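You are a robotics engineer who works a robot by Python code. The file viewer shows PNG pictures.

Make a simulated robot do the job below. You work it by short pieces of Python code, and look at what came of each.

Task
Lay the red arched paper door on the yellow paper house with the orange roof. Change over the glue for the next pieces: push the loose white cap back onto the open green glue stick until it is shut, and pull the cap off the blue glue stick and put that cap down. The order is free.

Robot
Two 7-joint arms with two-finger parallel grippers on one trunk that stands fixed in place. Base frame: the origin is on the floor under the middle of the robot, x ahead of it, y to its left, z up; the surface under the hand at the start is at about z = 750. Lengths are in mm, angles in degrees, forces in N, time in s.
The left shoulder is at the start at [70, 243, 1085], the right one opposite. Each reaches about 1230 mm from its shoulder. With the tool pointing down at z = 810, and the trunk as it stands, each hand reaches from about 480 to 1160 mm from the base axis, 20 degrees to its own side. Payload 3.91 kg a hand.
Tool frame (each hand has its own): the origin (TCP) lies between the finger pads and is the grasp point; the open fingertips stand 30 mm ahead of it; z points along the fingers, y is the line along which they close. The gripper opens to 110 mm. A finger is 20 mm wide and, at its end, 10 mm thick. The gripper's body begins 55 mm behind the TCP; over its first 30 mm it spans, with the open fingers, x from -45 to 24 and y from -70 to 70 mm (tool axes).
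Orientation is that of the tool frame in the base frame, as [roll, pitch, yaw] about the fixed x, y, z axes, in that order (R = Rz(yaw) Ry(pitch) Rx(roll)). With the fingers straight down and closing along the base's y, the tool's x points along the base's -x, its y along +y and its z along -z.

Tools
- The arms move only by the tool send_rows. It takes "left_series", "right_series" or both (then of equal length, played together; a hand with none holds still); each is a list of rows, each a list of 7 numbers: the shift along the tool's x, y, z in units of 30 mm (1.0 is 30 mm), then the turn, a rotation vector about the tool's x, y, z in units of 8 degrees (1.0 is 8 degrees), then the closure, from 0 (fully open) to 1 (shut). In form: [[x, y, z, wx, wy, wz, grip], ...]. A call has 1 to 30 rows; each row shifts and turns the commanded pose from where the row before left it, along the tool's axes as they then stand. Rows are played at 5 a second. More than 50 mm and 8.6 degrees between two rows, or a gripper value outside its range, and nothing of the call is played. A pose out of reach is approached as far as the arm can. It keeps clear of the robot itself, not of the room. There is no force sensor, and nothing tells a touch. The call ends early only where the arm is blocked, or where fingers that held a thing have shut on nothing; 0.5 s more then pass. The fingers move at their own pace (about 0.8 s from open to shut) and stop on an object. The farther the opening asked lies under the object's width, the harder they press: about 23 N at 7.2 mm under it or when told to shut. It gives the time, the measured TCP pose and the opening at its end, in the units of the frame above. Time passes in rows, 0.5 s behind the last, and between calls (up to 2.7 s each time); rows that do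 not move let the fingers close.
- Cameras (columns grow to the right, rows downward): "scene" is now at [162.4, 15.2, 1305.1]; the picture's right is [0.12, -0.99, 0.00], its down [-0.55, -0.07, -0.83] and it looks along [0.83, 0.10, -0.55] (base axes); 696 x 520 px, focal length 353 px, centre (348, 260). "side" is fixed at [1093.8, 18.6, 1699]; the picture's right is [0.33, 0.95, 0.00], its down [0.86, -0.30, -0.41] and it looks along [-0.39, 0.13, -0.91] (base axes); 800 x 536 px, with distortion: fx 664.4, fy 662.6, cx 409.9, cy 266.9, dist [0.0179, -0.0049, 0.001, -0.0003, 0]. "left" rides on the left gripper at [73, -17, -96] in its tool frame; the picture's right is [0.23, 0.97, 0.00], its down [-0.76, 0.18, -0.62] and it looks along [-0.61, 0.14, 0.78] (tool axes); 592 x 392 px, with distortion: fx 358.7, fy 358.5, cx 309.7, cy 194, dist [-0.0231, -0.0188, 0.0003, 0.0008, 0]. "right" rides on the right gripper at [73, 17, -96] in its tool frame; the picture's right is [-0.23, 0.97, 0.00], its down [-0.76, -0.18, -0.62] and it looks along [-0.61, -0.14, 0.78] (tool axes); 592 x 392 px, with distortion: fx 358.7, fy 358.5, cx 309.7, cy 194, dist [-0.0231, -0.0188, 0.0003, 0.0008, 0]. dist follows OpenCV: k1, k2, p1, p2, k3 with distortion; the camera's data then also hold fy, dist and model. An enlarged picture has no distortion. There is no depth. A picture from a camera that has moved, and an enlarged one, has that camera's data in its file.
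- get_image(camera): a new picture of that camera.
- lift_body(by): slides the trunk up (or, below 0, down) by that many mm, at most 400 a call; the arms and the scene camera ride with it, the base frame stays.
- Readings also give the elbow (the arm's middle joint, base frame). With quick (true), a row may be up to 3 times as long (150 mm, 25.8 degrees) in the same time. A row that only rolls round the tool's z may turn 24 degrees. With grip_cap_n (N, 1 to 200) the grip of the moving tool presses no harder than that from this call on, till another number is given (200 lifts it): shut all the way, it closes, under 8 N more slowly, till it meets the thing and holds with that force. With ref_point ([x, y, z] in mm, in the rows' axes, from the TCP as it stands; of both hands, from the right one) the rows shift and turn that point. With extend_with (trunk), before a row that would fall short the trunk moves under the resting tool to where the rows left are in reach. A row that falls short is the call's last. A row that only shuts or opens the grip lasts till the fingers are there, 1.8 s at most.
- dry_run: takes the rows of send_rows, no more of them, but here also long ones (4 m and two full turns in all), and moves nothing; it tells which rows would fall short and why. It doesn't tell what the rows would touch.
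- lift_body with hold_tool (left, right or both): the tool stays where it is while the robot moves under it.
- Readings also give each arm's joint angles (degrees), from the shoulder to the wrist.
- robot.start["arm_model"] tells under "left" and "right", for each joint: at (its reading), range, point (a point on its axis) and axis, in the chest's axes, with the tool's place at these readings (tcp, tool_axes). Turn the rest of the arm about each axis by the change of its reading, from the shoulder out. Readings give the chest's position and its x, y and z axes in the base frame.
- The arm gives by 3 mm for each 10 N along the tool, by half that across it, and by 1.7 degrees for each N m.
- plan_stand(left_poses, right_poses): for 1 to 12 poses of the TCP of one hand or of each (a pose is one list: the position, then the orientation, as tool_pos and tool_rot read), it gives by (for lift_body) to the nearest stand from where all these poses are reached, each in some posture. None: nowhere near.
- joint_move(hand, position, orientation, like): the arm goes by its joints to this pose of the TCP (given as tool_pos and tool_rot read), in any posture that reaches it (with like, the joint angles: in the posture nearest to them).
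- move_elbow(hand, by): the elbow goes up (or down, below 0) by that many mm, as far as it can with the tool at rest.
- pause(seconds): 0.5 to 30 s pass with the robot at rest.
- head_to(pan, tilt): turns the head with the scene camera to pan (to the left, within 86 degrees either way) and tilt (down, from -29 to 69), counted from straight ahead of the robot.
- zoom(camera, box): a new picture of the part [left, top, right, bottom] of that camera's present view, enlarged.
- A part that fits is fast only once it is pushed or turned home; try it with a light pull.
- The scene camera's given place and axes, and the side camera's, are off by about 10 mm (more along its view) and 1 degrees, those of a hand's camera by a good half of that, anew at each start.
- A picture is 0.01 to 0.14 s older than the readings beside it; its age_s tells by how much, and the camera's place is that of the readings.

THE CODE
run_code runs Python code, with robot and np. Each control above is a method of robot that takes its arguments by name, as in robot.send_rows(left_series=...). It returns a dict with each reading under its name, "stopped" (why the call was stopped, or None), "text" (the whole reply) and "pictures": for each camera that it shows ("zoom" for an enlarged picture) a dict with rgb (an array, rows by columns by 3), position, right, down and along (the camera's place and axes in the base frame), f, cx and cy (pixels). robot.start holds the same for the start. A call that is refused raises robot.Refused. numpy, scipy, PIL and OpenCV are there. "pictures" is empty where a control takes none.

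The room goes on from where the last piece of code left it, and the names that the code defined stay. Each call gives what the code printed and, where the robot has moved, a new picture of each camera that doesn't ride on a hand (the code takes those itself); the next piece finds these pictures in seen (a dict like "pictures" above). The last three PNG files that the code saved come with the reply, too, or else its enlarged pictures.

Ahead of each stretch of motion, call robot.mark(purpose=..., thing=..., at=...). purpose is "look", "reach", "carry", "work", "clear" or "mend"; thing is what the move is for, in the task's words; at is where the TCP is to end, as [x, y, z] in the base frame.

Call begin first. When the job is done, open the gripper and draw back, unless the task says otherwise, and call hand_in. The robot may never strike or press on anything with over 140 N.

Request:
begin()

```text
The code runs in /workdir/runs/start0.
time: 0.0
left_tool_pos: [681.3, 575.2, 1039.8]
left_tool_rot: [180.0, -0.1, -180.0]
left_width: 109.8
left_joint angles: [63.3, 72.0, -40.1, 103.7, 87.2, -115.1, 27.5]
left_elbow: [251.7, 751.6, 1024.6]
right_tool_pos: [735.2, -189.3, 1059.6]
right_tool_rot: [-179.8, 0.1, -180.0]
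right_width: 110.0
right_joint angles: [81.4, 41.8, -59.4, 107.2, 90.6, -115.3, 63.6]
right_elbow: [489.7, -581.4, 1040.7]
trunk travel left (down, up): [-530.0, 410.0]
chest position: [8.3, 2.6, 1085.0]
chest axes: [[1.0, -0.0002, -0.0088], [0.0002, 1.0, -0.0021], [0.0088, 0.0021, 1.0]]
head pan, tilt: [7.0, 33.1]
at 0 s; pictures: scene, side
```

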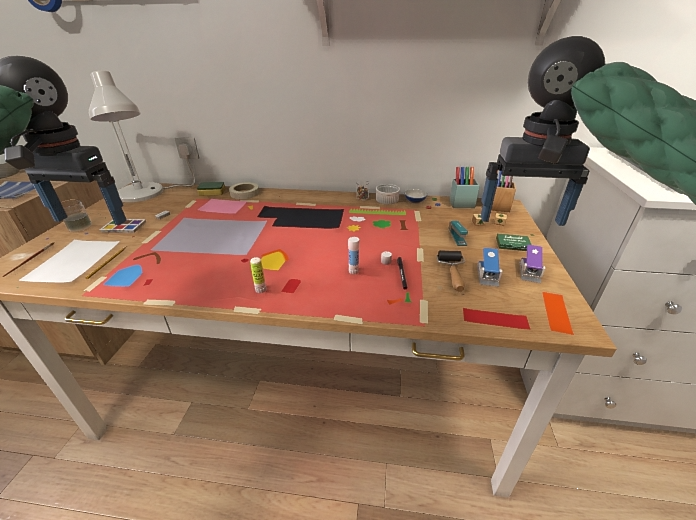

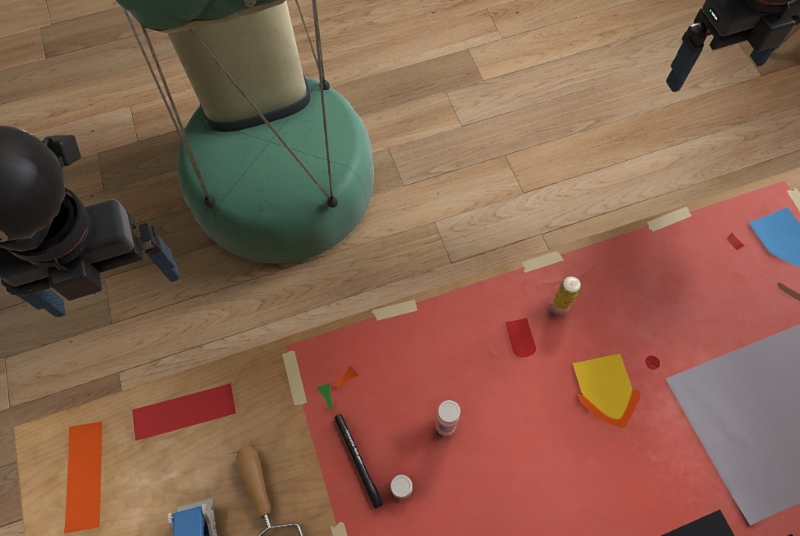

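```python
import json
print({k:(v if k not in('pictures',) else None) for k,v in robot.start.items()})
for k,p in robot.start['pictures'].items(): print(k,{a:b for a,b in p.items() if a!='rgb'})
z1=robot.zoom(camera='scene',box=[230,220,430,320])
z2=robot.zoom(camera='side',box=[480,260,680,440])
z3=robot.zoom(camera='side',box=[330,380,500,520])
print(z1['text'])
for z in (z1,z2,z3): print({a:(b if a!='rgb' else b.shape) for a,b in z['pictures']['zoom'].items()})
```

```text
{'stopped': None, 'text': 'time: 0.0\nleft_tool_pos: [681.3, 575.2, 1039.8]\nleft_tool_rot: [180.0, -0.1, -180.0]\nleft_width: 109.8\nleft_joint angles: [63.3, 72.0, -40.1, 103.7, 87.2, -115.1, 27.5]\nleft_elbow: [251.7, 751.6, 1024.6]\nright_tool_pos: [735.2, -189.3, 1059.6]\nright_tool_rot: [-179.8, 0.1, -180.0]\nright_width: 110.0\nright_joint angles: [81.4, 41.8, -59.4, 107.2, 90.6, -115.3, 63.6]\nright_elbow: [489.7, -581.4, 1040.7]\ntrunk travel left (down, up): [-530.0, 410.0]\nchest position: [8.3, 2.6, 1085.0]\nchest axes: [[1.0, -0.0002, -0.0088], [0.0002, 1.0, -0.0021], [0.0088, 0.0021, 1.0]]\nhead pan, tilt: [7.0, 33.1]', 'time': 0.0, 'left_tool_pos': [681.3, 575.2, 1039.8], 'left_tool_rot': [180.0, -0.1, -180.0], 'left_width': 109.8, 'left_joint angles': [63.3, 72.0, -40.1, 103.7, 87.2, -115.1, 27.5], 'left_elbow': [251.7, 751.6, 1024.6], 'right_tool_pos': [735.2, -189.3, 1059.6], 'right_tool_rot': [-179.8, 0.1, -180.0], 'right_width': 110.0, 'right_joint angles': [81.4, 41.8, -59.4, 107.2, 90.6, -115.3, 63.6], 'right_elbow': [489.7, -581.4, 1040.7], 'trunk travel left (down, up)': [-530.0, 410.0], 'chest position': [8.3, 2.6, 1085.0], 'chest axes': [[1.0, -0.0002, -0.0088], [0.0002, 1.0, -0.0021], [0.0088, 0.0021, 1.0]], 'head pan, tilt': [7.0, 33.1], 'pictures': None, 'arm_model': {'left':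 {'at': [63.26, 71.96, -40.08, 103.72, 87.25, -115.09, 27.52], 'range': [[-66.0, 170.0], [-23.0, 147.0], [-147.0, 147.0], [2.0, 144.0], [-164.0, 164.0], [-115.0, 115.0], [-172.0, 172.0]], 'point': [[60.4, 153.6, 1.6], [60.4, 240.2, 1.8], [105.5, 394.5, -20.1], [243.6, 747.1, -55.7], [388.6, 712.5, 12.6], [658.9, 569.9, 160.4], [659.8, 570.1, 105.5]], 'axis': [[0.0, -1.0, -0.0021], [0.442, -0.0019, 0.897], [-0.2778, -0.9511, 0.1349], [0.368, -0.2351, -0.8996], [-0.7961, 0.4201, -0.4355], [-0.4621, -0.8868, -0.0107], [-0.0162, -0.0036, 0.9999]], 'slides': [False, False, False, False, False, False, False], 'tcp': [662.0, 570.6, -29.5], 'tool_axes': [[-0.9999, 0.0002, -0.0162], [0.0001, 1.0, 0.0036], [0.0162, 0.0036, -0.9999]]}, 'right': {'at': [81.38, 41.85, -59.44, 107.18, 90.59, -115.3, 63.63], 'range': [[-66.0, 170.0], [-23.0, 147.0], [-147.0, 147.0], [2.0, 144.0], [-164.0, 164.0], [-115.0, 115.0], [-172.0, 172.0]], 'point': [[60.5, -158.2, 0.9], [60.5, -244.8, 0.8], [180.1, -353.0, -16.5], [483.0, -581.7, -41.1], [579.2, -469.1, 29.4], [713.0, -194.5, 177.4], [713.9, -194.4, 122.4]], 'axis': [[0.0, -1.0, -0.0021], [-0.1412, 0.0021, -0.99], [0.7374, -0.6669, -0.1066], [-0.2142, -0.3806, 0.8996], [0.3941, 0.809, 0.4361], [0.8959, -0.444, 0.014], [0.0169, 0.0025, -0.9999]], 'slides': [False, False, False, False, False, False, False], 'tcp': [716.2, -194.0, -12.5], 'tool_axes': [[-0.9999, -0.0002, -0.0169], [-0.0002, 1.0, 0.0025], [0.0169, 0.0025, -0.9999]]}}}
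scene {'position': array([ 162.4,   15.2, 1305.1]), 'right': array([ 0.1221, -0.9925,  0.001 ]), 'down': array([-0.5494, -0.0685, -0.8328]), 'along': array([ 0.8266,  0.1011, -0.5536]), 'f': 353.0, 'cx': 348.0, 'cy': 260.0, 'age_s': 0.033}
right {'position': array([ 661.7, -172.4, 1153.1]), 'right': array([ 0.2266,  0.9739, -0.0018]), 'down': array([ 0.7621, -0.1762,  0.6229]), 'along': array([ 0.6064, -0.1425, -0.7823]), 'f': 358.7, 'cx': 309.7, 'cy': 194.0, 'fy': 358.5, 'dist': array([-0.0231, -0.0188,  0.0003,  0.0008,  0.    ]), 'model': 'radial', 'age_s': 0.025}
left {'position': array([ 608.1,  557.3, 1135.3]), 'right': array([-2.280e-01,  9.736e-01, -2.000e-04]), 'down': array([0.7627, 0.1787, 0.6214]), 'along': array([ 0.6052,  0.1416, -0.7834]), 'f': 358.7, 'cx': 309.7, 'cy': 194.0, 'fy': 358.5, 'dist': array([-0.0231, -0.0188,  0.0003,  0.0008,  0.    ]), 'model': 'radial', 'age_s': 0.027}
side {'position': array([1093.8,   18.6, 1699. ]), 'right': array([0.3267, 0.9451, 0.    ]), 'down': array([ 0.8626, -0.2981, -0.4086]), 'along': array([-0.3862,  0.1335, -0.9127]), 'f': 664.4, 'cx': 409.9, 'cy': 266.9, 'fy': 662.6, 'dist': array([ 0.0179, -0.0049,  0.001 , -0.0003,  0.    ]), 'model': 'radial', 'age_s': 0.015}
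3.48 times; it has an f, cx and cy of its own
{'position': array([ 162.4,   15.2, 1305.1]), 'right': array([ 0.1221, -0.9925,  0.001 ]), 'down': array([-0.5494, -0.0685, -0.8328]), 'along': array([ 0.8266,  0.1011, -0.5536]), 'f': 1228.5, 'cx': 410.6, 'cy': 225.2, 'age_s': 0.033, 'rgb': (520, 696, 3)}
{'position': array([1093.8,   18.6, 1699. ]), 'right': array([0.3267, 0.9451, 0.    ]), 'down': array([ 0.8626, -0.2981, -0.4086]), 'along': array([-0.3862,  0.1335, -0.9127]), 'f': 1981.8, 'cx': -106.3, 'cy': 20.9, 'age_s': 0.015, 'rgb': (538, 800, 3)}
{'position': array([1093.8,   18.6, 1699. ]), 'right': array([0.3267, 0.9451, 0.    ]), 'down': array([ 0.8626, -0.2981, -0.4086]), 'along': array([-0.3862,  0.1335, -0.9127]), 'f': 2558.5, 'cx': 380.2, 'cy': -436.3, 'age_s': 0.015, 'rgb': (538, 800, 3)}
at 0 s; pictures: 002_zoom.png, 003_zoom.png, 004_zoom.png
```

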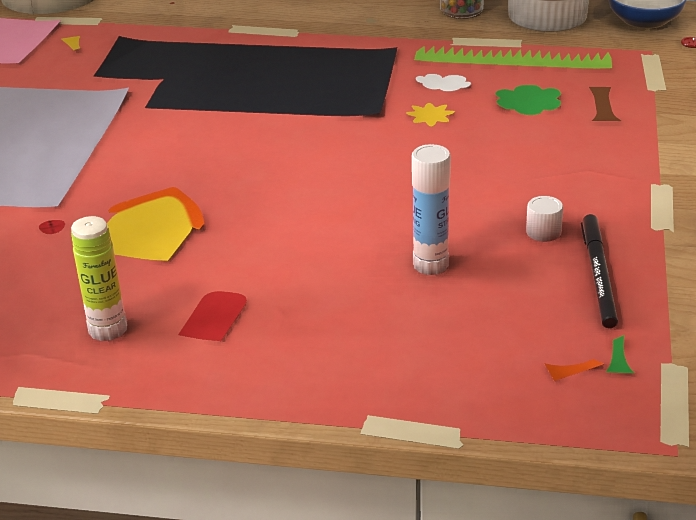

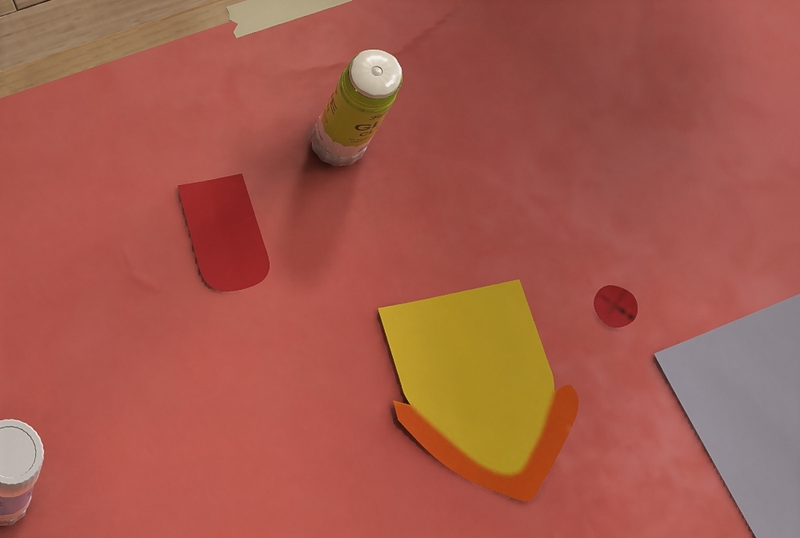

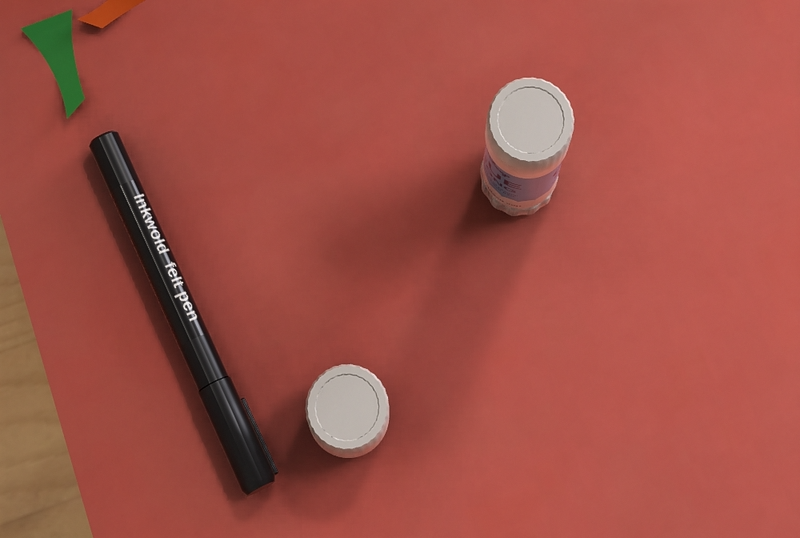

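```python
from PIL import Image
import cv2
from scipy.spatial.transform import Rotation as Rot
def ray(p,u,v):
    fy=p.get('fy',p['f'])
    if 'dist' in p:
        K=np.array([[p['f'],0,p['cx']],[0,fy,p['cy']],[0,0,1]])
        x,y=cv2.undistortPoints(np.array([[[u,v]]],float),K,np.array(p['dist'],float))[0,0]
    else: x,y=(u-p['cx'])/p['f'],(v-p['cy'])/fy
    d=np.array(p['right'])*x+np.array(p['down'])*y+np.array(p['along'])
    return np.array(p['position'],float),d/np.linalg.norm(d)
def onz(p,u,v,z):
    o,d=ray(p,u,v); return o+d*(z-o[2])/d[2]
def tri(*obs):
    A=np.zeros((3,3));b=np.zeros(3);rs=[ray(*o) for o in obs]
    for o,d in rs:
        M=np.eye(3)-np.outer(d,d);A+=M;b+=M@o
    X=np.linalg.solve(A,b)
    return X,[round(float(np.linalg.norm(np.cross(X-o,d))),1) for o,d in rs]
def proj(p,X):
    X=np.atleast_2d(np.array(X,float))-p['position']
    c=np.stack([X@p['right'],X@p['down'],X@p['along']],1)
    K=np.array([[p['f'],0,p['cx']],[0,p.get('fy',p['f']),p['cy']],[0,0,1]])
    return cv2.projectPoints(c,np.zeros(3),np.zeros(3),K,np.array(p.get('dist',np.zeros(5)),float))[0][:,0]
np.set_printoptions(precision=2,suppress=True)
def zoom(c,box): return robot.zoom(camera=c,box=box)['pictures']['zoom']
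Z1,Z2,Z3=[z['pictures']['zoom'] for z in (z1,z2,z3)]
for n,a,b in [('door bl',(Z1,179,336),(Z2,243,174)),('door br',(Z1,223,341),(Z2,178,186)),('house br',(Z1,169,261),(Z2,378,308)),('roof',(Z1,176,187),(Z2,529,502)),('green top',(Z1,89,223),(Z2,377,70)),('blue top',(Z1,431,153),(Z3,531,119)),('cap top',(Z1,545,204),(Z3,347,405)),('circle',(Z1,52,227),(Z2,616,306))]:
    print(n,tri(a,b),onz(*a,750),onz(*b,750))
Zg=zoom('scene',[230,245,310,305])
Zb=zoom('scene',[335,228,405,281])
Zd=zoom('side',[480,300,580,367])
```

```text
door bl (array([833.11, 281.27, 749.13]), [15.5, 15.5]) [827.95 264.13 750.  ] [830.51 297.04 750.  ]
door br (array([828.53, 247.28, 751.21]), [15.4, 15.4]) [826.29 231.36 750.  ] [825.69 263.43 750.  ]
house br (array([919.89, 314.49, 752.48]), [16.2, 16.2]) [917.73 297.8  750.  ] [916.67 332.3  750.  ]
roof (array([1028.72,  341.08,  752.31]), [17.2, 17.2]) [1025.04  323.05  750.  ] [1026.21  360.07  750.  ]
green top (array([833.27, 333.73, 843.65]), [14.5, 14.5]) [961.95 378.03 750.  ] [800.55 385.31 750.  ]
blue top (array([942.09, 109.74, 849.69]), [14.3, 14.3]) [1109.4   112.71  750.  ] [923.48 136.59 750.  ]
cap top (array([999.23,  24.04, 774.48]), [15.1, 15.1]) [1037.02    8.71  750.  ] [997.01  39.64 750.  ]
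circle (array([957.8 , 424.7 , 751.66]), [16.8, 16.8]) [952.54 405.9  750.  ] [954.07 443.61 750.  ]
at 0 s; pictures: 005_zoom.png, 006_zoom.png, 007_zoom.png
```

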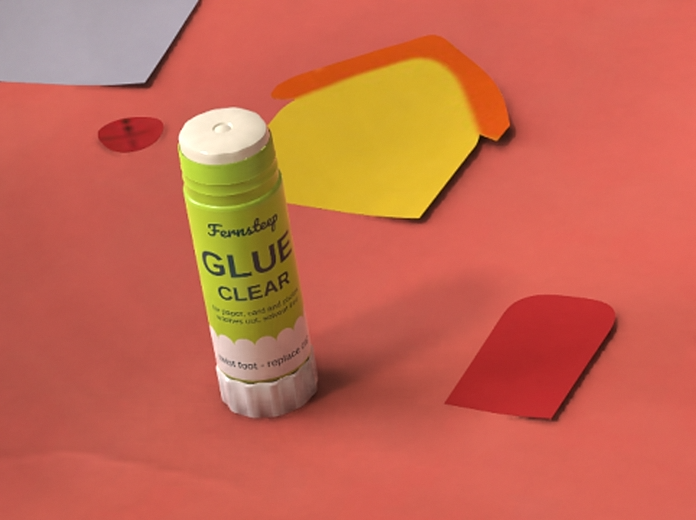

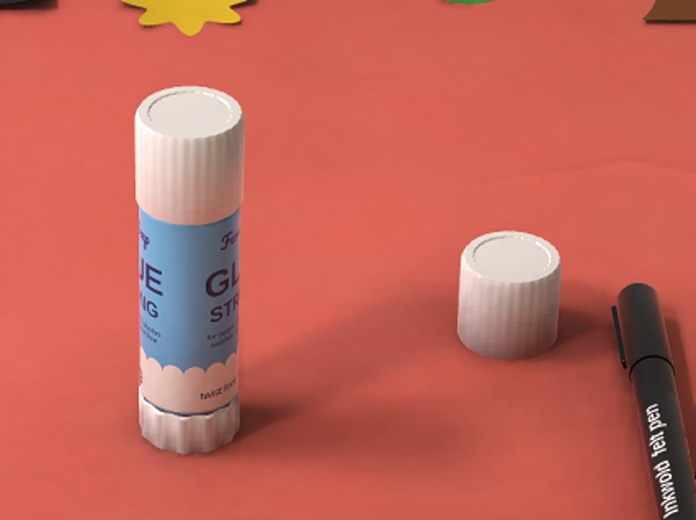

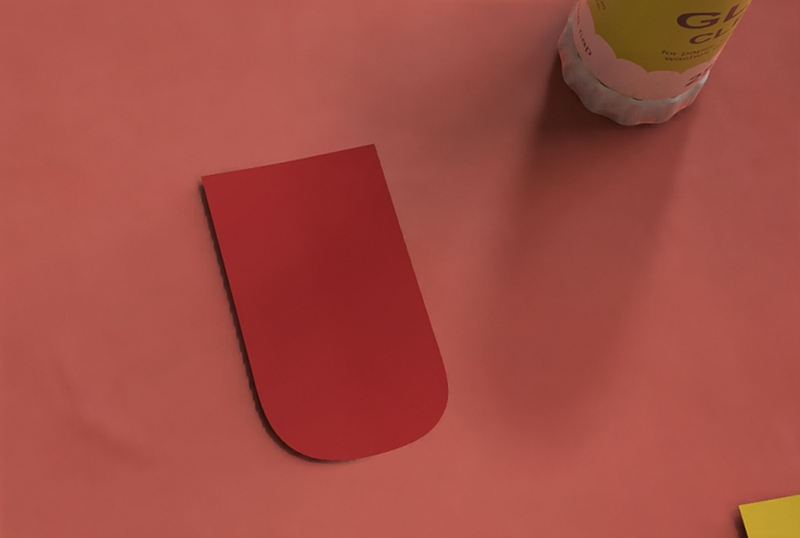

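```python
def img(c): return robot.get_image(camera=c)['pictures'][c]
def save(p,name,s=1):
    im=Image.fromarray(p['rgb'] if isinstance(p,dict) else p)
    if s!=1: im=im.resize((int(im.width*s),int(im.height*s)),Image.LANCZOS)
    im.save(name+'.png')
L0=img('left');R0=img('right');S0=img('scene');D0=img('side')
save(L0,'L0',2);save(R0,'R0',2);save(S0,'S0',2)
```

```text
at 0 s; pictures: L0.png, R0.png, S0.png
```

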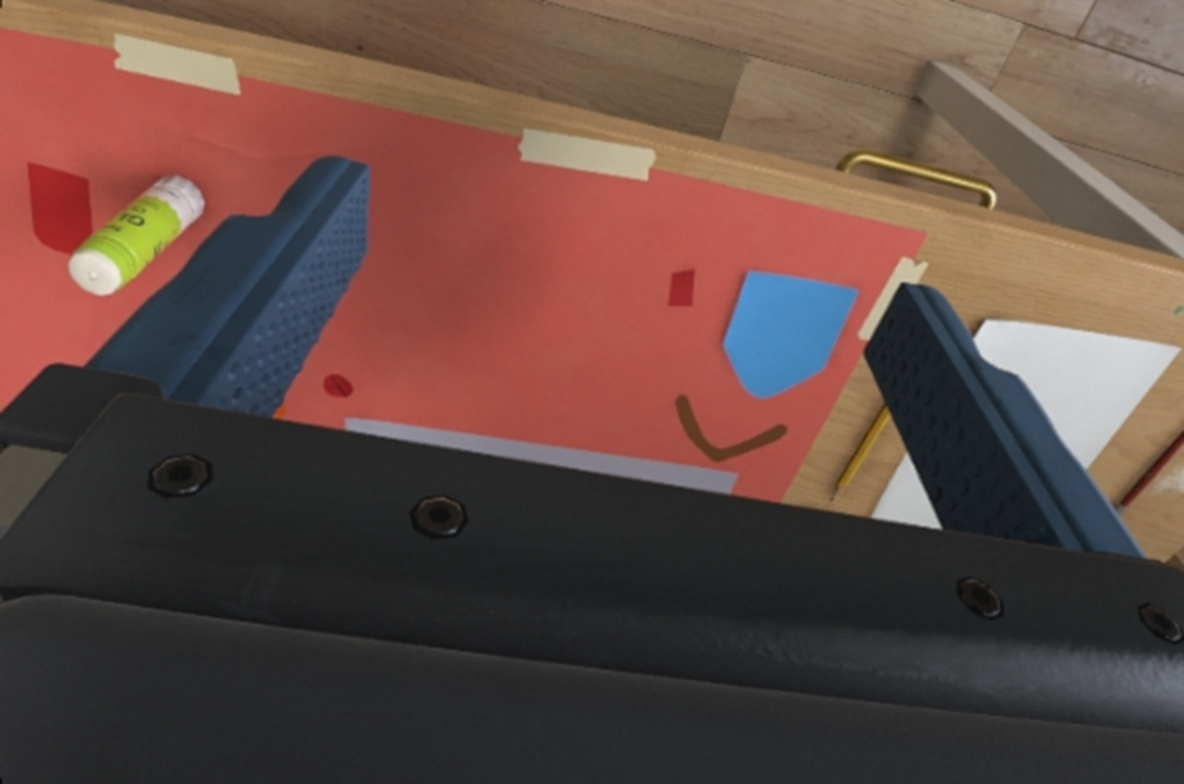

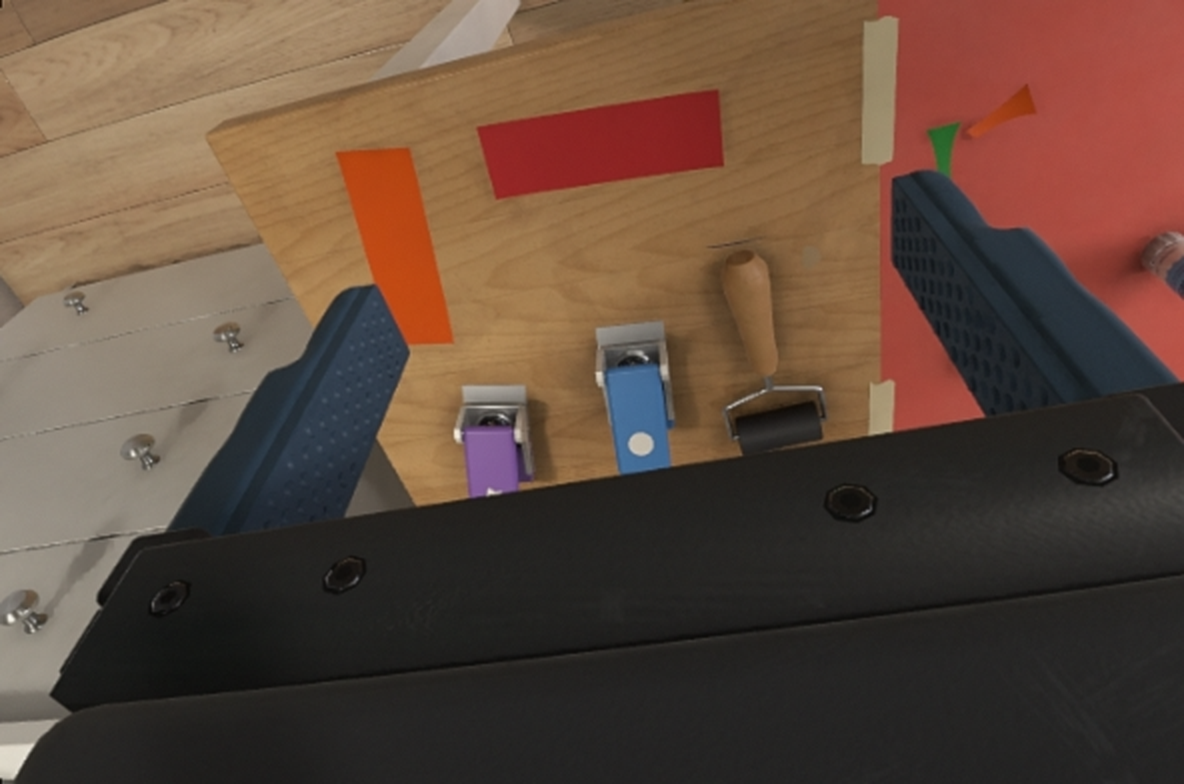

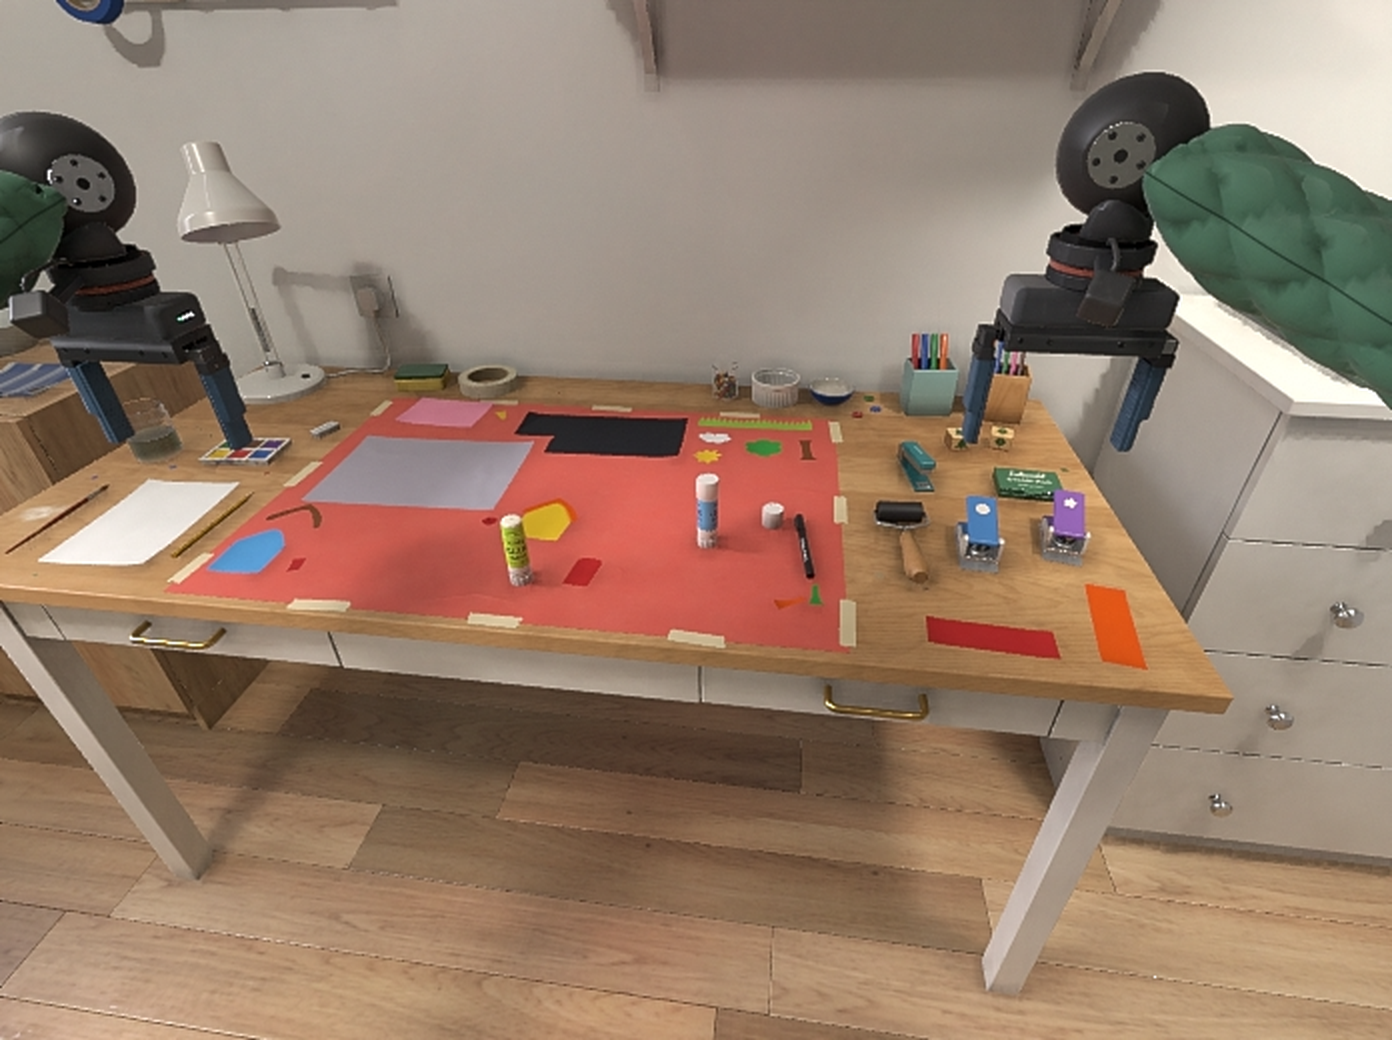

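```python
def Rm(rpy): return Rot.from_euler('xyz',rpy,degrees=True).as_matrix()
st=dict(robot.start)
def pose(h,s=None):
    s=s or st
    return np.array(s[h+'_tool_pos'],float),Rm(s[h+'_tool_rot'])
def draw_fingers(p,h,s=None,im=None):
    s=s or st
    P,R=pose(h,s);w=s[h+'_width']/2
    im=p['rgb'].copy() if im is None else im
    for sg in(1,-1):
        q=np.array([[10,sg*w,30],[-10,sg*w,30],[-10,sg*(w+10),30],[10,sg*(w+10),30],[10,sg*w,30],[10,sg*w,-55],[-10,sg*w,-55],[-10,sg*w,30]])
        uv=proj(p,P+q@R.T); cv2.polylines(im,[np.round(uv*16).astype(np.int32)],False,(0,255,0),1,cv2.LINE_AA,4)
    q=np.array([[24,70,-55],[-45,70,-55],[-45,-70,-55],[24,-70,-55]])
    uv=proj(p,P+q@R.T); cv2.polylines(im,[np.round(uv*16).astype(np.int32)],True,(255,255,0),1,cv2.LINE_AA,4)
    return im
Fa=zoom('scene',[465,130,605,235]);Fb=zoom('scene',[0,130,140,235]);Fc=zoom('side',[0,190,200,324]);Fd=zoom('side',[650,0,800,100])
save(np.hstack([draw_fingers(Fa,'right'),draw_fingers(Fb,'left')]),'a')
save(np.hstack([draw_fingers(Fc,'right')[:536],draw_fingers(Fd,'left')[:536]]),'b')
Fl=zoom('left',[100,0,550,298]);Fr=zoom('right',[100,0,550,298])
save(np.hstack([draw_fingers(Fl,'left'),draw_fingers(Fr,'right')]),'c',1.5)
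for h,p in(('left',L0),('right',R0)):
    P,R=pose(h);print(R.T@(p['position']-P),R.T@p['right'],R.T@p['down'],R.T@p['along'])
```

```text
[ 73.37 -17.9  -95.37] [0.23 0.97 0.  ] [-0.76  0.18 -0.62] [-0.61  0.14  0.78]
[ 73.34  16.57 -93.69] [-0.23  0.97 -0.  ] [-0.76 -0.18 -0.62] [-0.61 -0.14  0.78]
at 0 s; pictures: a.png, b.png, c.png
```

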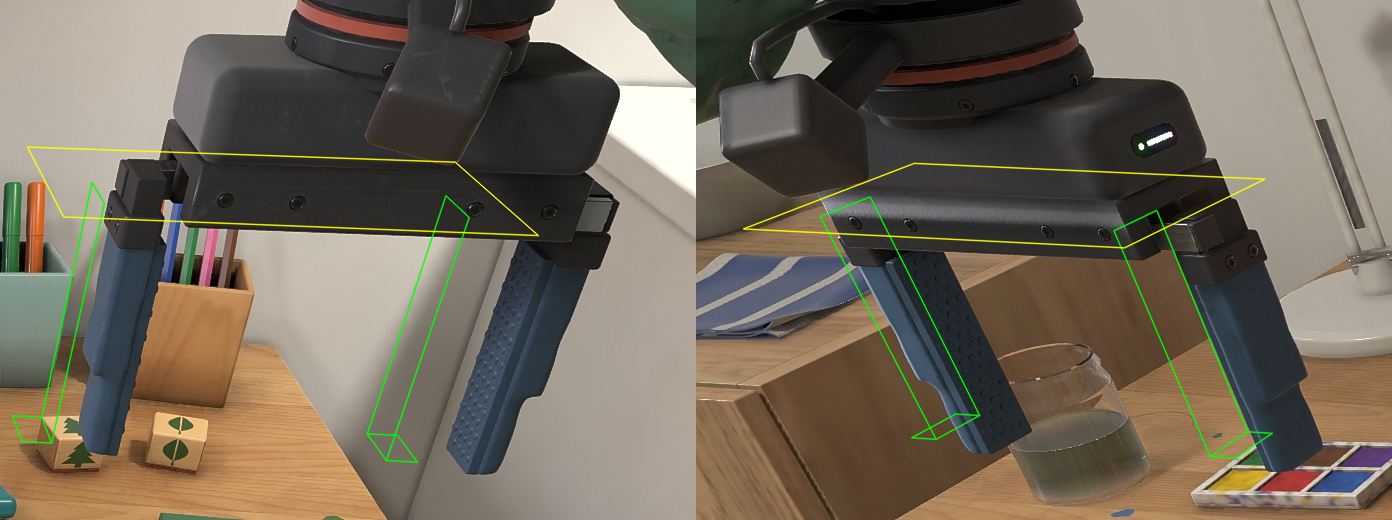

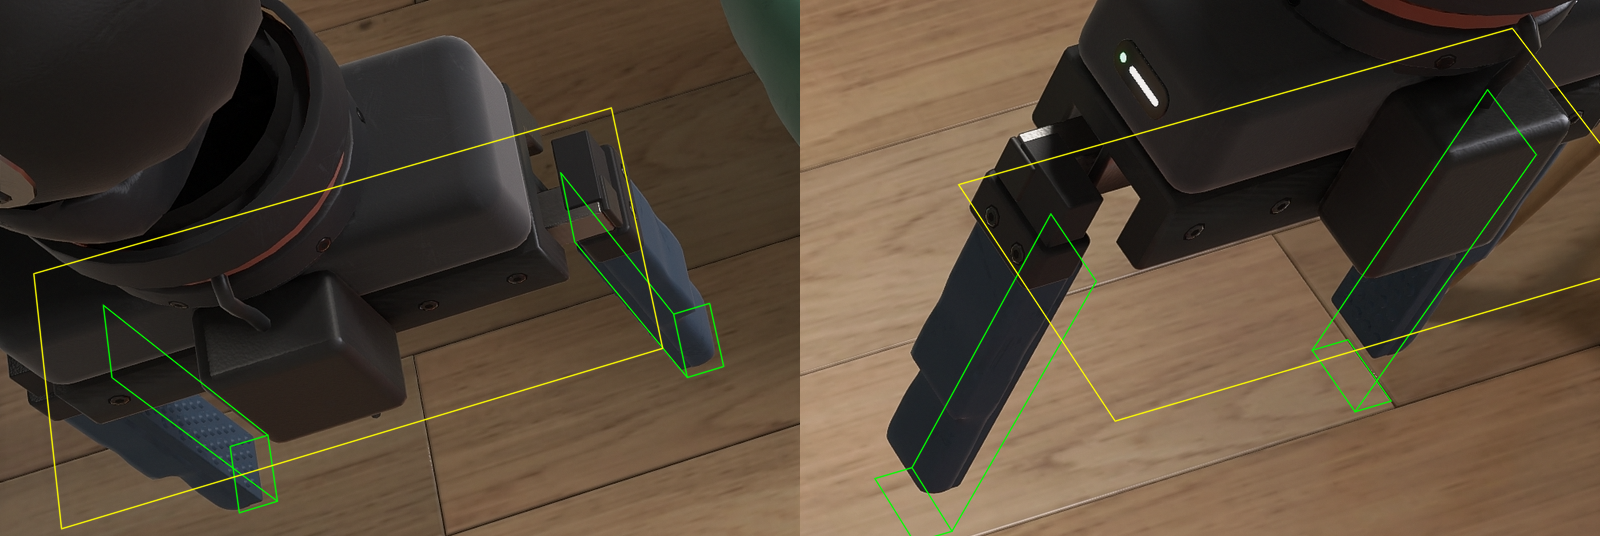

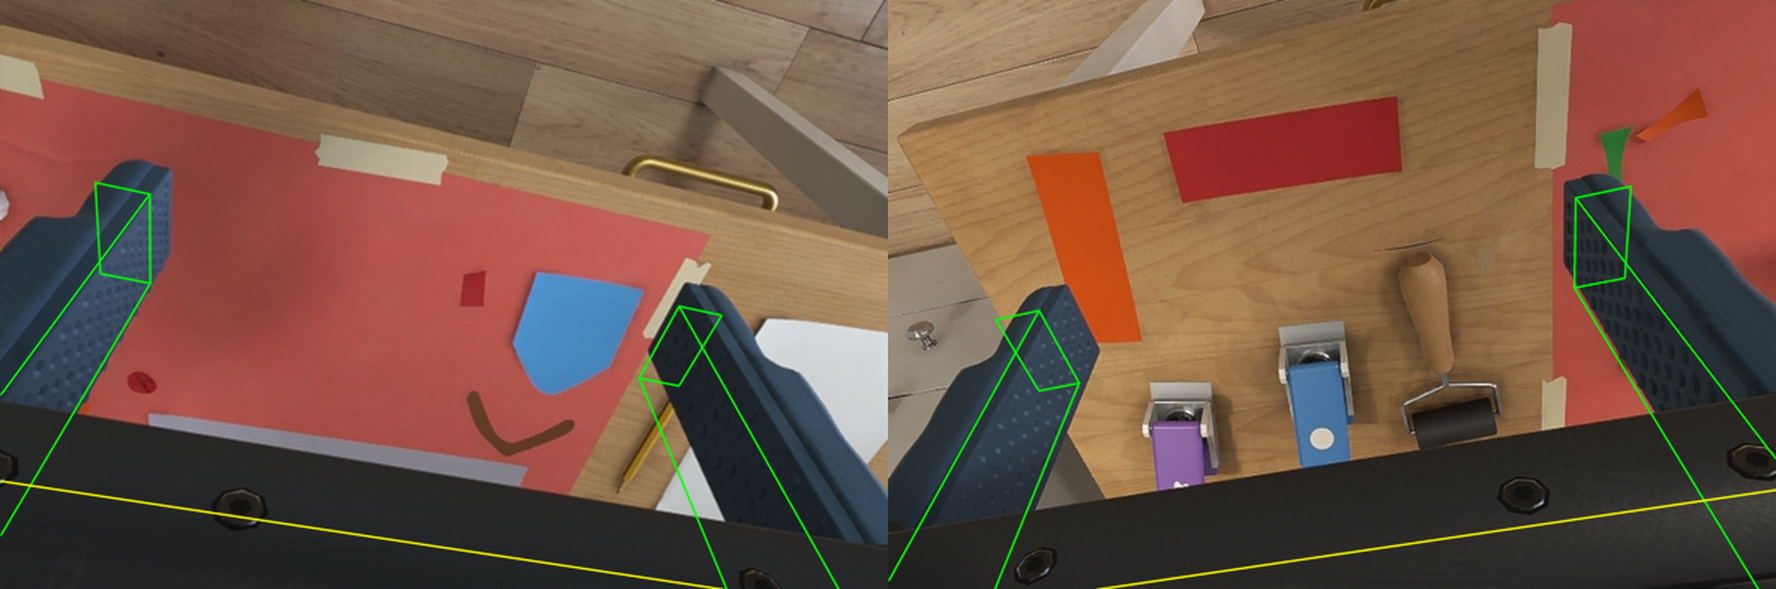

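```python
SZ={'scene':(696,520),'side':(800,536),'left':(592,392),'right':(592,392)}
def zat(c,u,v,k=6):
    W,H=SZ[c];w,h=W/k,H/k
    l=min(max(u-w/2,0),W-w);t=min(max(v-h/2,0),H-h)
    return zoom(c,[int(round(l)),int(round(t)),int(round(l+w)),int(round(t+h))])
base={'scene':S0,'side':D0,'left':L0,'right':R0}
feat={
'rs1':{'right':(239,63.5),'scene':(526.5,315.5),'side':(132.5,409.5)},
}
# ground features: approximate pixels in each camera
feat={
'rs_a':{'right':(239,63.5),'scene':(530,329),'side':(132.5,409.5)},
'rs_b':{'right':(359.5,45),'scene':(463.5,320),'side':(231,384)},
'rs_c':{'right':(362,83),'scene':(463.5,308),'side':(235,413)},
'os_a':{'right':(168.5,76),'scene':(573,334),'side':(69,426)},
'os_c':{'right':(226.5,171.5),'scene':(543,292.5),'side':(99.5,528)},
'bh_a':{'left':(374,135.5),'scene':(131,286),'side':(749,222)},
'bh_b':{'left':(428.5,144.5),'scene':(104,285),'side':(786,208)},
'mat_l':{'left':(463,116.5),'scene':(83,295),'side':(785,182)},
'grey':{'left':(172.5,209),'scene':(247,254.5),'side':(666,379)},
'circ':{'left':(169,192.5),'scene':(244.5,260.5),'side':(652.5,362)},
'tape':{'left':(120.5,47),'scene':(234.5,307),'side':(563,261)},
'gr_a':{'right':(464,65),'scene':(411,302.5),'side':(317.5,388)},
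}
crops={};tiles=[]
for n,d in feat.items():
    row=[]
    for c,(u,v) in d.items():
        z=zat(c,u,v)
        o,dd=ray(base[c],u,v);uu,vv=proj(z,o+dd*500)[0]
        x0,y0=int(uu)-50,int(vv)-50
        pad=np.pad(z['rgb'],((100,100),(100,100),(0,0)))
        t=cv2.resize(pad[y0+100:y0+200,x0+100:x0+200],(200,200),interpolation=cv2.INTER_CUBIC)
        cv2.putText(t,n+' '+c,(2,12),0,0.45,(255,255,255),1)
        crops[(n,c)]=(z,x0,y0);row.append(t)
    tiles.append(np.vstack(row))
save(np.hstack(tiles[:6]),'a');save(np.hstack(tiles[6:]),'b')
fing={'left':[(184.5,83),(183.5,126),(451.5,142),(432.5,176),(90,238),(220,258),(490,298.5),(580,311)],
'right':[(187.5,142.5),(204.5,175.5),(446.5,89.5),(446.5,130.5),(84.5,298.5),(172,287),(425.5,251),(544,233.5)]}
rows=[]
for c,l in fing.items():
    row=[]
    for i,(u,v) in enumerate(l):
        z=zat(c,u,v,4)
        o,dd=ray(base[c],u,v);uu,vv=proj(z,o+dd*500)[0]
        x0,y0=int(uu)-100,int(vv)-100
        pad=np.pad(z['rgb'],((200,200),(200,200),(0,0)))
        t=pad[y0+200:y0+400,x0+200:x0+400].copy()
        t=(255*(t/255.)**0.6).astype(np.uint8)
        crops[(i,c)]=(z,x0,y0);row.append(t)
    rows.append(np.hstack(row))
save(np.vstack(rows),'c')
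```

```text
at 0 s; pictures: a.png, b.png, c.png
```

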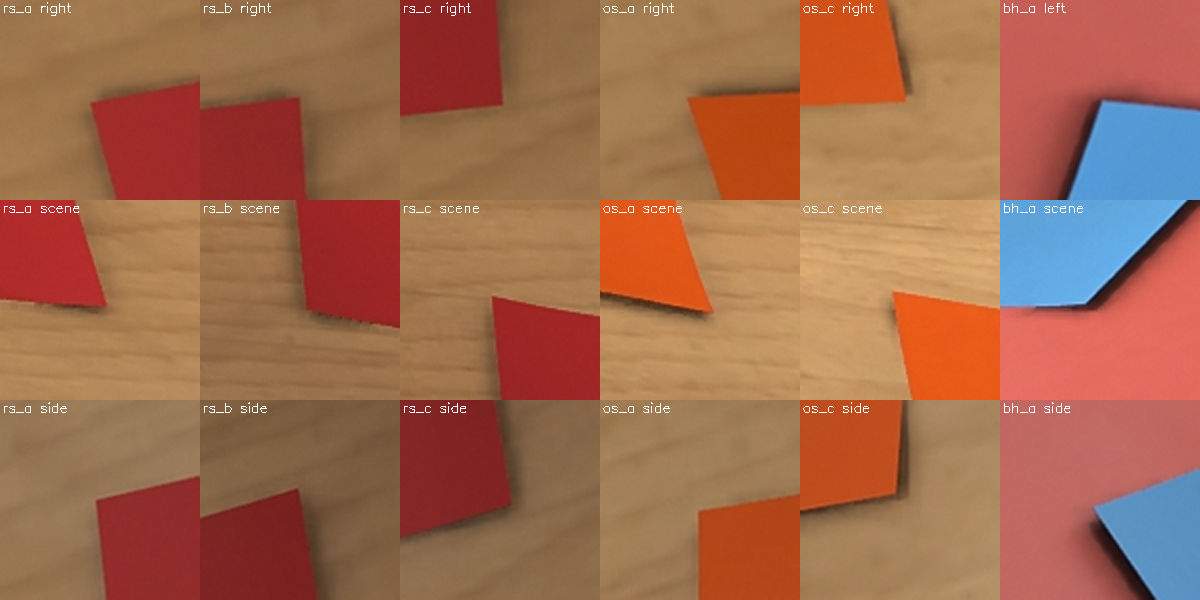

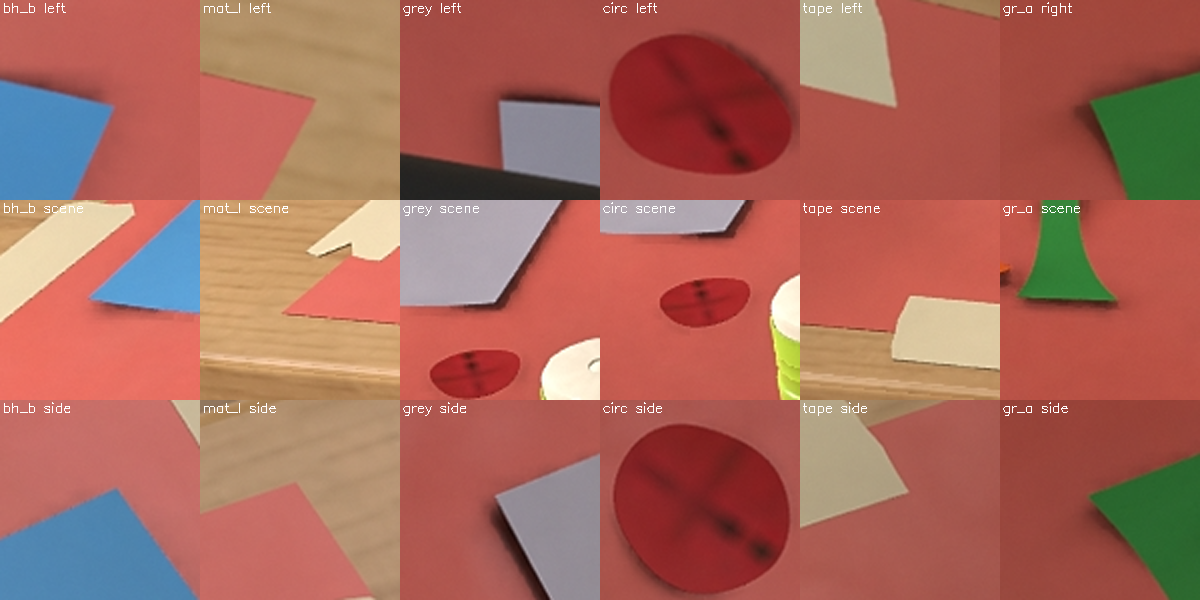

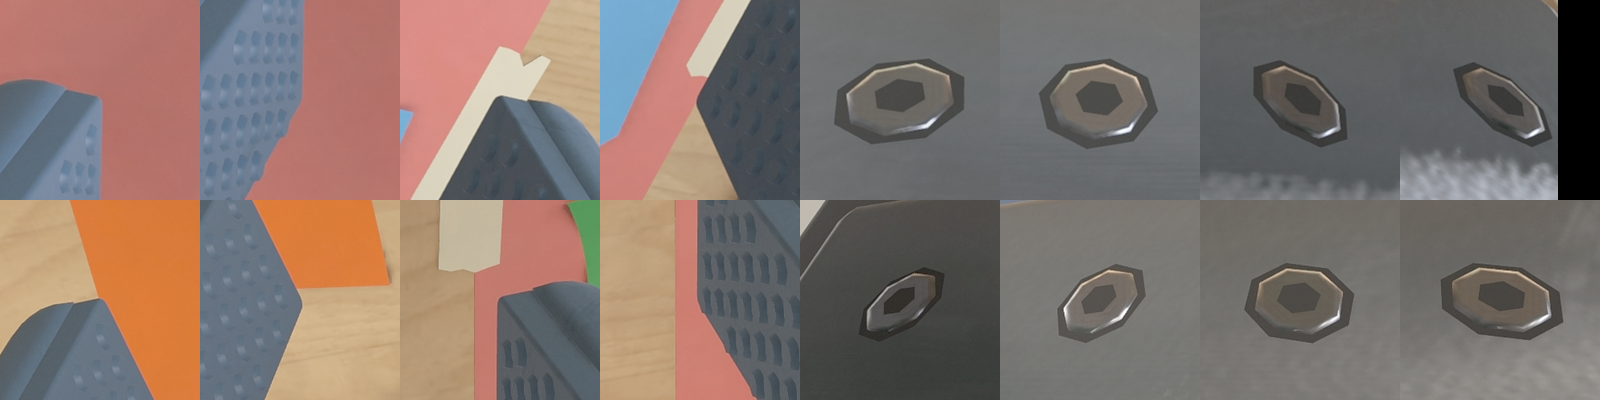

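```python
from scipy.optimize import least_squares
OBS=[]  # (pic,cam,u,v,name,sigma_px)
TOBS=[] # (pic,cam,u,v,kind,P,R,width,sigma)
def meta(p): return {k:v for k,v in p.items() if k!='rgb'}
pk={'rs_a':[(91,103),(107,306),(96,500)],'rs_b':[(299,97),(307,310),(298,489)],'rs_c':[(503,104),(492,296),(512,504)],'os_a':[(688,98),(713,313),(698,511)],'os_c':[(906,101),(893,291),(896,493)],'bh_a':[(1102,100),(1085,304),(1094,508)],
'bh_b':[(114,106),(89,298),(118,488)],'mat_l':[(316,99),(282,314),(296,483)],'grey':[(499,100),(495,302),(495,496)],'circ':[(719,131),(701,293),(731,527)],'tape':[(897,107),(909,296),(909,492)],'gr_a':[(1091,101),(1116,301),(1089,496)]}
for n,d in feat.items():
    for (c,_),(u,v) in zip(d.items(),pk[n]):
        z,x0,y0=crops[(n,c)]
        OBS.append((meta(z),c,x0+(u%200)/2,y0+(v%200)/2,n,1.5))
fk={'left':[(102,96),(302,101),(499,95),(695,102),(900,96),(1098,97),(1302,99),(1505,101)],'right':[(102,297),(303,303),(497,297),(697,305),(898,301),(1098,298),(1299,296),(1501,296)]}
kinds=[('tip',1,-1),('tip',-1,-1),('tip',1,1),('tip',-1,1),('b',1,-1),('a',1,-1),('a',1,1),('b',1,1)]
for c in fk:
    for i,(u,v) in enumerate(fk[c]):
        z,x0,y0=crops[(i,c)]
        TOBS.append((meta(z),c,x0+u%200,y0+v%200,kinds[i],*pose(c),110,6 if i<4 else 6))
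for p,c,h,l in [(Fa,'scene','right',[(225,200,('b',1,1)),(297,203,('a',1,1)),(475,208,('a',1,-1)),(549,212,('b',1,-1)),(464,472,('tip',1,-1)),(446,446,('tip',-1,-1)),(118,454,('tip',1,1))]),
 (Fb,'scene','left',[(158,222,('b',1,1)),(213,225,('a',1,1)),(350,231,('a',1,-1)),(407,234,('b',1,-1)),(297,454,('tip',1,1)),(335,432,('tip',-1,1))]),
 (Fc,'side','right',[(119,401,('b',-1,-1)),(428,305,('a',-1,1)),(517,278,('b',-1,1))]),
 (Fd,'side','left',[(394,231,('b',-1,-1)),(480,206,('a',-1,-1))])]:
    for u,v,k in l: TOBS.append((meta(p),c,u,v,k,*pose(h),110,3))
CAMS=['scene','side','left','right']
CAL={c:np.zeros(6) for c in CAMS}
def cor(p,c,x=None):
    x=CAL[c] if x is None else x
    M=np.stack([p['right'],p['down'],p['along']],1)
    M2=M@Rot.from_rotvec(x[3:],degrees=True).as_matrix()
    q=dict(p);q['position']=p['position']+M@x[:3];q['right'],q['down'],q['along']=M2.T
    return q
def fproj(p,X):
    if 'dist' in p: return proj(p,X)[0]
    d=X-p['position'];z=d@p['along']
    return np.array([p['cx']+p['f']*(d@p['right'])/z,p['cy']+p['f']*(d@p['down'])/z])
FLAT={'mat_l':0.3,'tape':0.3,'circ':0.7,'rs_a':1.5,'rs_b':1.5,'rs_c':1.5,'os_a':1.5,'os_c':1.5}
def BA(verbose=True):
    global PTS,G,ZT
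    names=sorted({o[4] for o in OBS})
    X0=[tri(*[(cor(o[0],o[1]),o[2],o[3]) for o in OBS if o[4]==n])[0] for n in names]
    x0=np.concatenate([np.concatenate([CAL[c] for c in CAMS]),[9,0,30,20,-62,28,50,750],np.ravel(X0)])
    def res(x,det=False):
        cal={c:x[6*i:6*i+6] for i,c in enumerate(CAMS)};g=x[24:32];P=dict(zip(names,x[32:].reshape(-1,3)))
        r=[];lab=[]
        for p,c,u,v,n,s in OBS:
            r.append((fproj(cor(p,c,cal[c]),P[n])-[u,v])/s);lab.append((c,n))
        for p,c,u,v,k,T,R,w,s in TOBS:
            q=[k[1]*g[0],k[2]*(w/2+g[1]),g[2]] if k[0]=='tip' else [k[1]*g[3],k[2]*(g[5] if k[0]=='a' else g[6]),g[4]]
            r.append((fproj(cor(p,c,cal[c]),T+R@q)-[u,v])/s);lab.append((c,k))
        if det: return list(zip(lab,r))
        for c in CAMS:
            f=1 if c in('scene','side') else .6
            r.append(cal[c]/(np.array([10,10,15,1,1,1])*f))
        r.append([(g[0]-9.5)/1,g[1]/0.7,(g[2]-30)/0.5,(g[7]-750)/5])
        r.append([(P[n][2]-g[7]-0.5*s)/s for n,s in FLAT.items()])
        return np.concatenate(r)
    s=least_squares(res,x0,loss='soft_l1')
    for i,c in enumerate(CAMS): CAL[c]=s.x[6*i:6*i+6]
    G=s.x[24:32];ZT=G[7];PTS=dict(zip(names,s.x[32:].reshape(-1,3)))
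    sd=np.sqrt(np.diag(np.linalg.inv(s.jac.T@s.jac)))
    if verbose:
        print(CAL,G,sd[24:32],s.cost)
        for i,n in enumerate(names): print(n,PTS[n],sd[32+3*i:35+3*i])
        for l,r in res(s.x,True):
            if np.abs(r).max()>1.2: print(l,r)
BA()
def T2(*obs): return tri(*[(cor(p,c),u,v) for p,c,u,v in obs])
for n,a,b in [('door bl',(Zg,445,405),(Zd,374,144)),('door br',(Zg,552,418),(Zd,201,177)),('house br',(Zg,419,218),(Z2,378,308)),('roof',(Z1,176,187),(Z2,529,502)),('green top',(Zg,222,127),(Z2,377,70)),('blue top',(Zb,189,111),(Z3,531,119)),('cap top',(Zb,511,256),(Z3,347,405))]:
    print(n,T2((a[0],'scene',*a[1:]),(b[0],'side',*b[1:])))
```

```text
{'scene': array([-11.64,  -4.82,   7.03,   0.05,  -0.78,   0.04]), 'side': array([ 3.51,  3.06,  8.8 , -0.12, -0.27,  0.58]), 'left': array([-3.46,  6.19, -5.57, -0.17,  0.08, -0.08]), 'right': array([ -1.27,   8.29, -12.83,   0.37,  -0.19,  -0.49])} [  9.67   0.59  30.07  23.55 -63.74  25.16  45.82 750.28] [0.25 0.32 0.5  0.51 0.79 0.18 0.26 1.13] 7.811532564538603
bh_a [805.56 682.26 752.67] [1.16 0.92 1.26]
bh_b [801.89 754.58 753.27] [1.17 1.11 1.31]
circ [962.05 435.88 750.96] [1.26 0.7  1.31]
gr_a [831.35 -34.89 752.08] [1.26 0.39 1.18]
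grey [986.11 438.88 753.26] [1.24 0.73 1.43]
mat_l [756.8  779.56 750.34] [1.13 1.1  1.16]
os_a [ 768.   -375.26  751.45] [1.36 0.74 1.2 ]
os_c [ 913.62 -355.19  751.61] [1.44 0.71 1.25]
rs_a [ 773.52 -288.24  751.53] [1.32 0.58 1.19]
rs_b [ 783.34 -148.8   751.41] [1.27 0.41 1.16]
rs_c [ 828.22 -151.84  751.58] [1.3  0.43 1.17]
tape [766.9  382.66 750.37] [1.13 0.54 1.12]
door bl (array([834.92, 290.41, 750.18]), [0.2, 0.2])
door br (array([830.6 , 257.12, 752.13]), [0.1, 0.1])
house br (array([921.32, 324.12, 752.98]), [0.0, 0.0])
roof (array([1029.39,  350.34,  752.25]), [0.5, 0.5])
green top (array([834.93, 342.98, 842.49]), [0.1, 0.1])
blue top (array([943.91, 120.09, 851.16]), [0.1, 0.1])
cap top (array([1000.52,   35.1 ,  777.09]), [0.1, 0.1])
at 0 s; pictures: none, as the robot has not moved
```

```python
Ld=zoom('left',[0,70,120,150])
Sd=zoom('scene',[270,270,314,303])
Dd=zoom('side',[485,312,555,359])
save(Ld,'a',2);save(Sd,'b',1.5);save(Dd,'c',1.2)
```

```text
at 0 s; pictures: a.png, b.png, c.png
```

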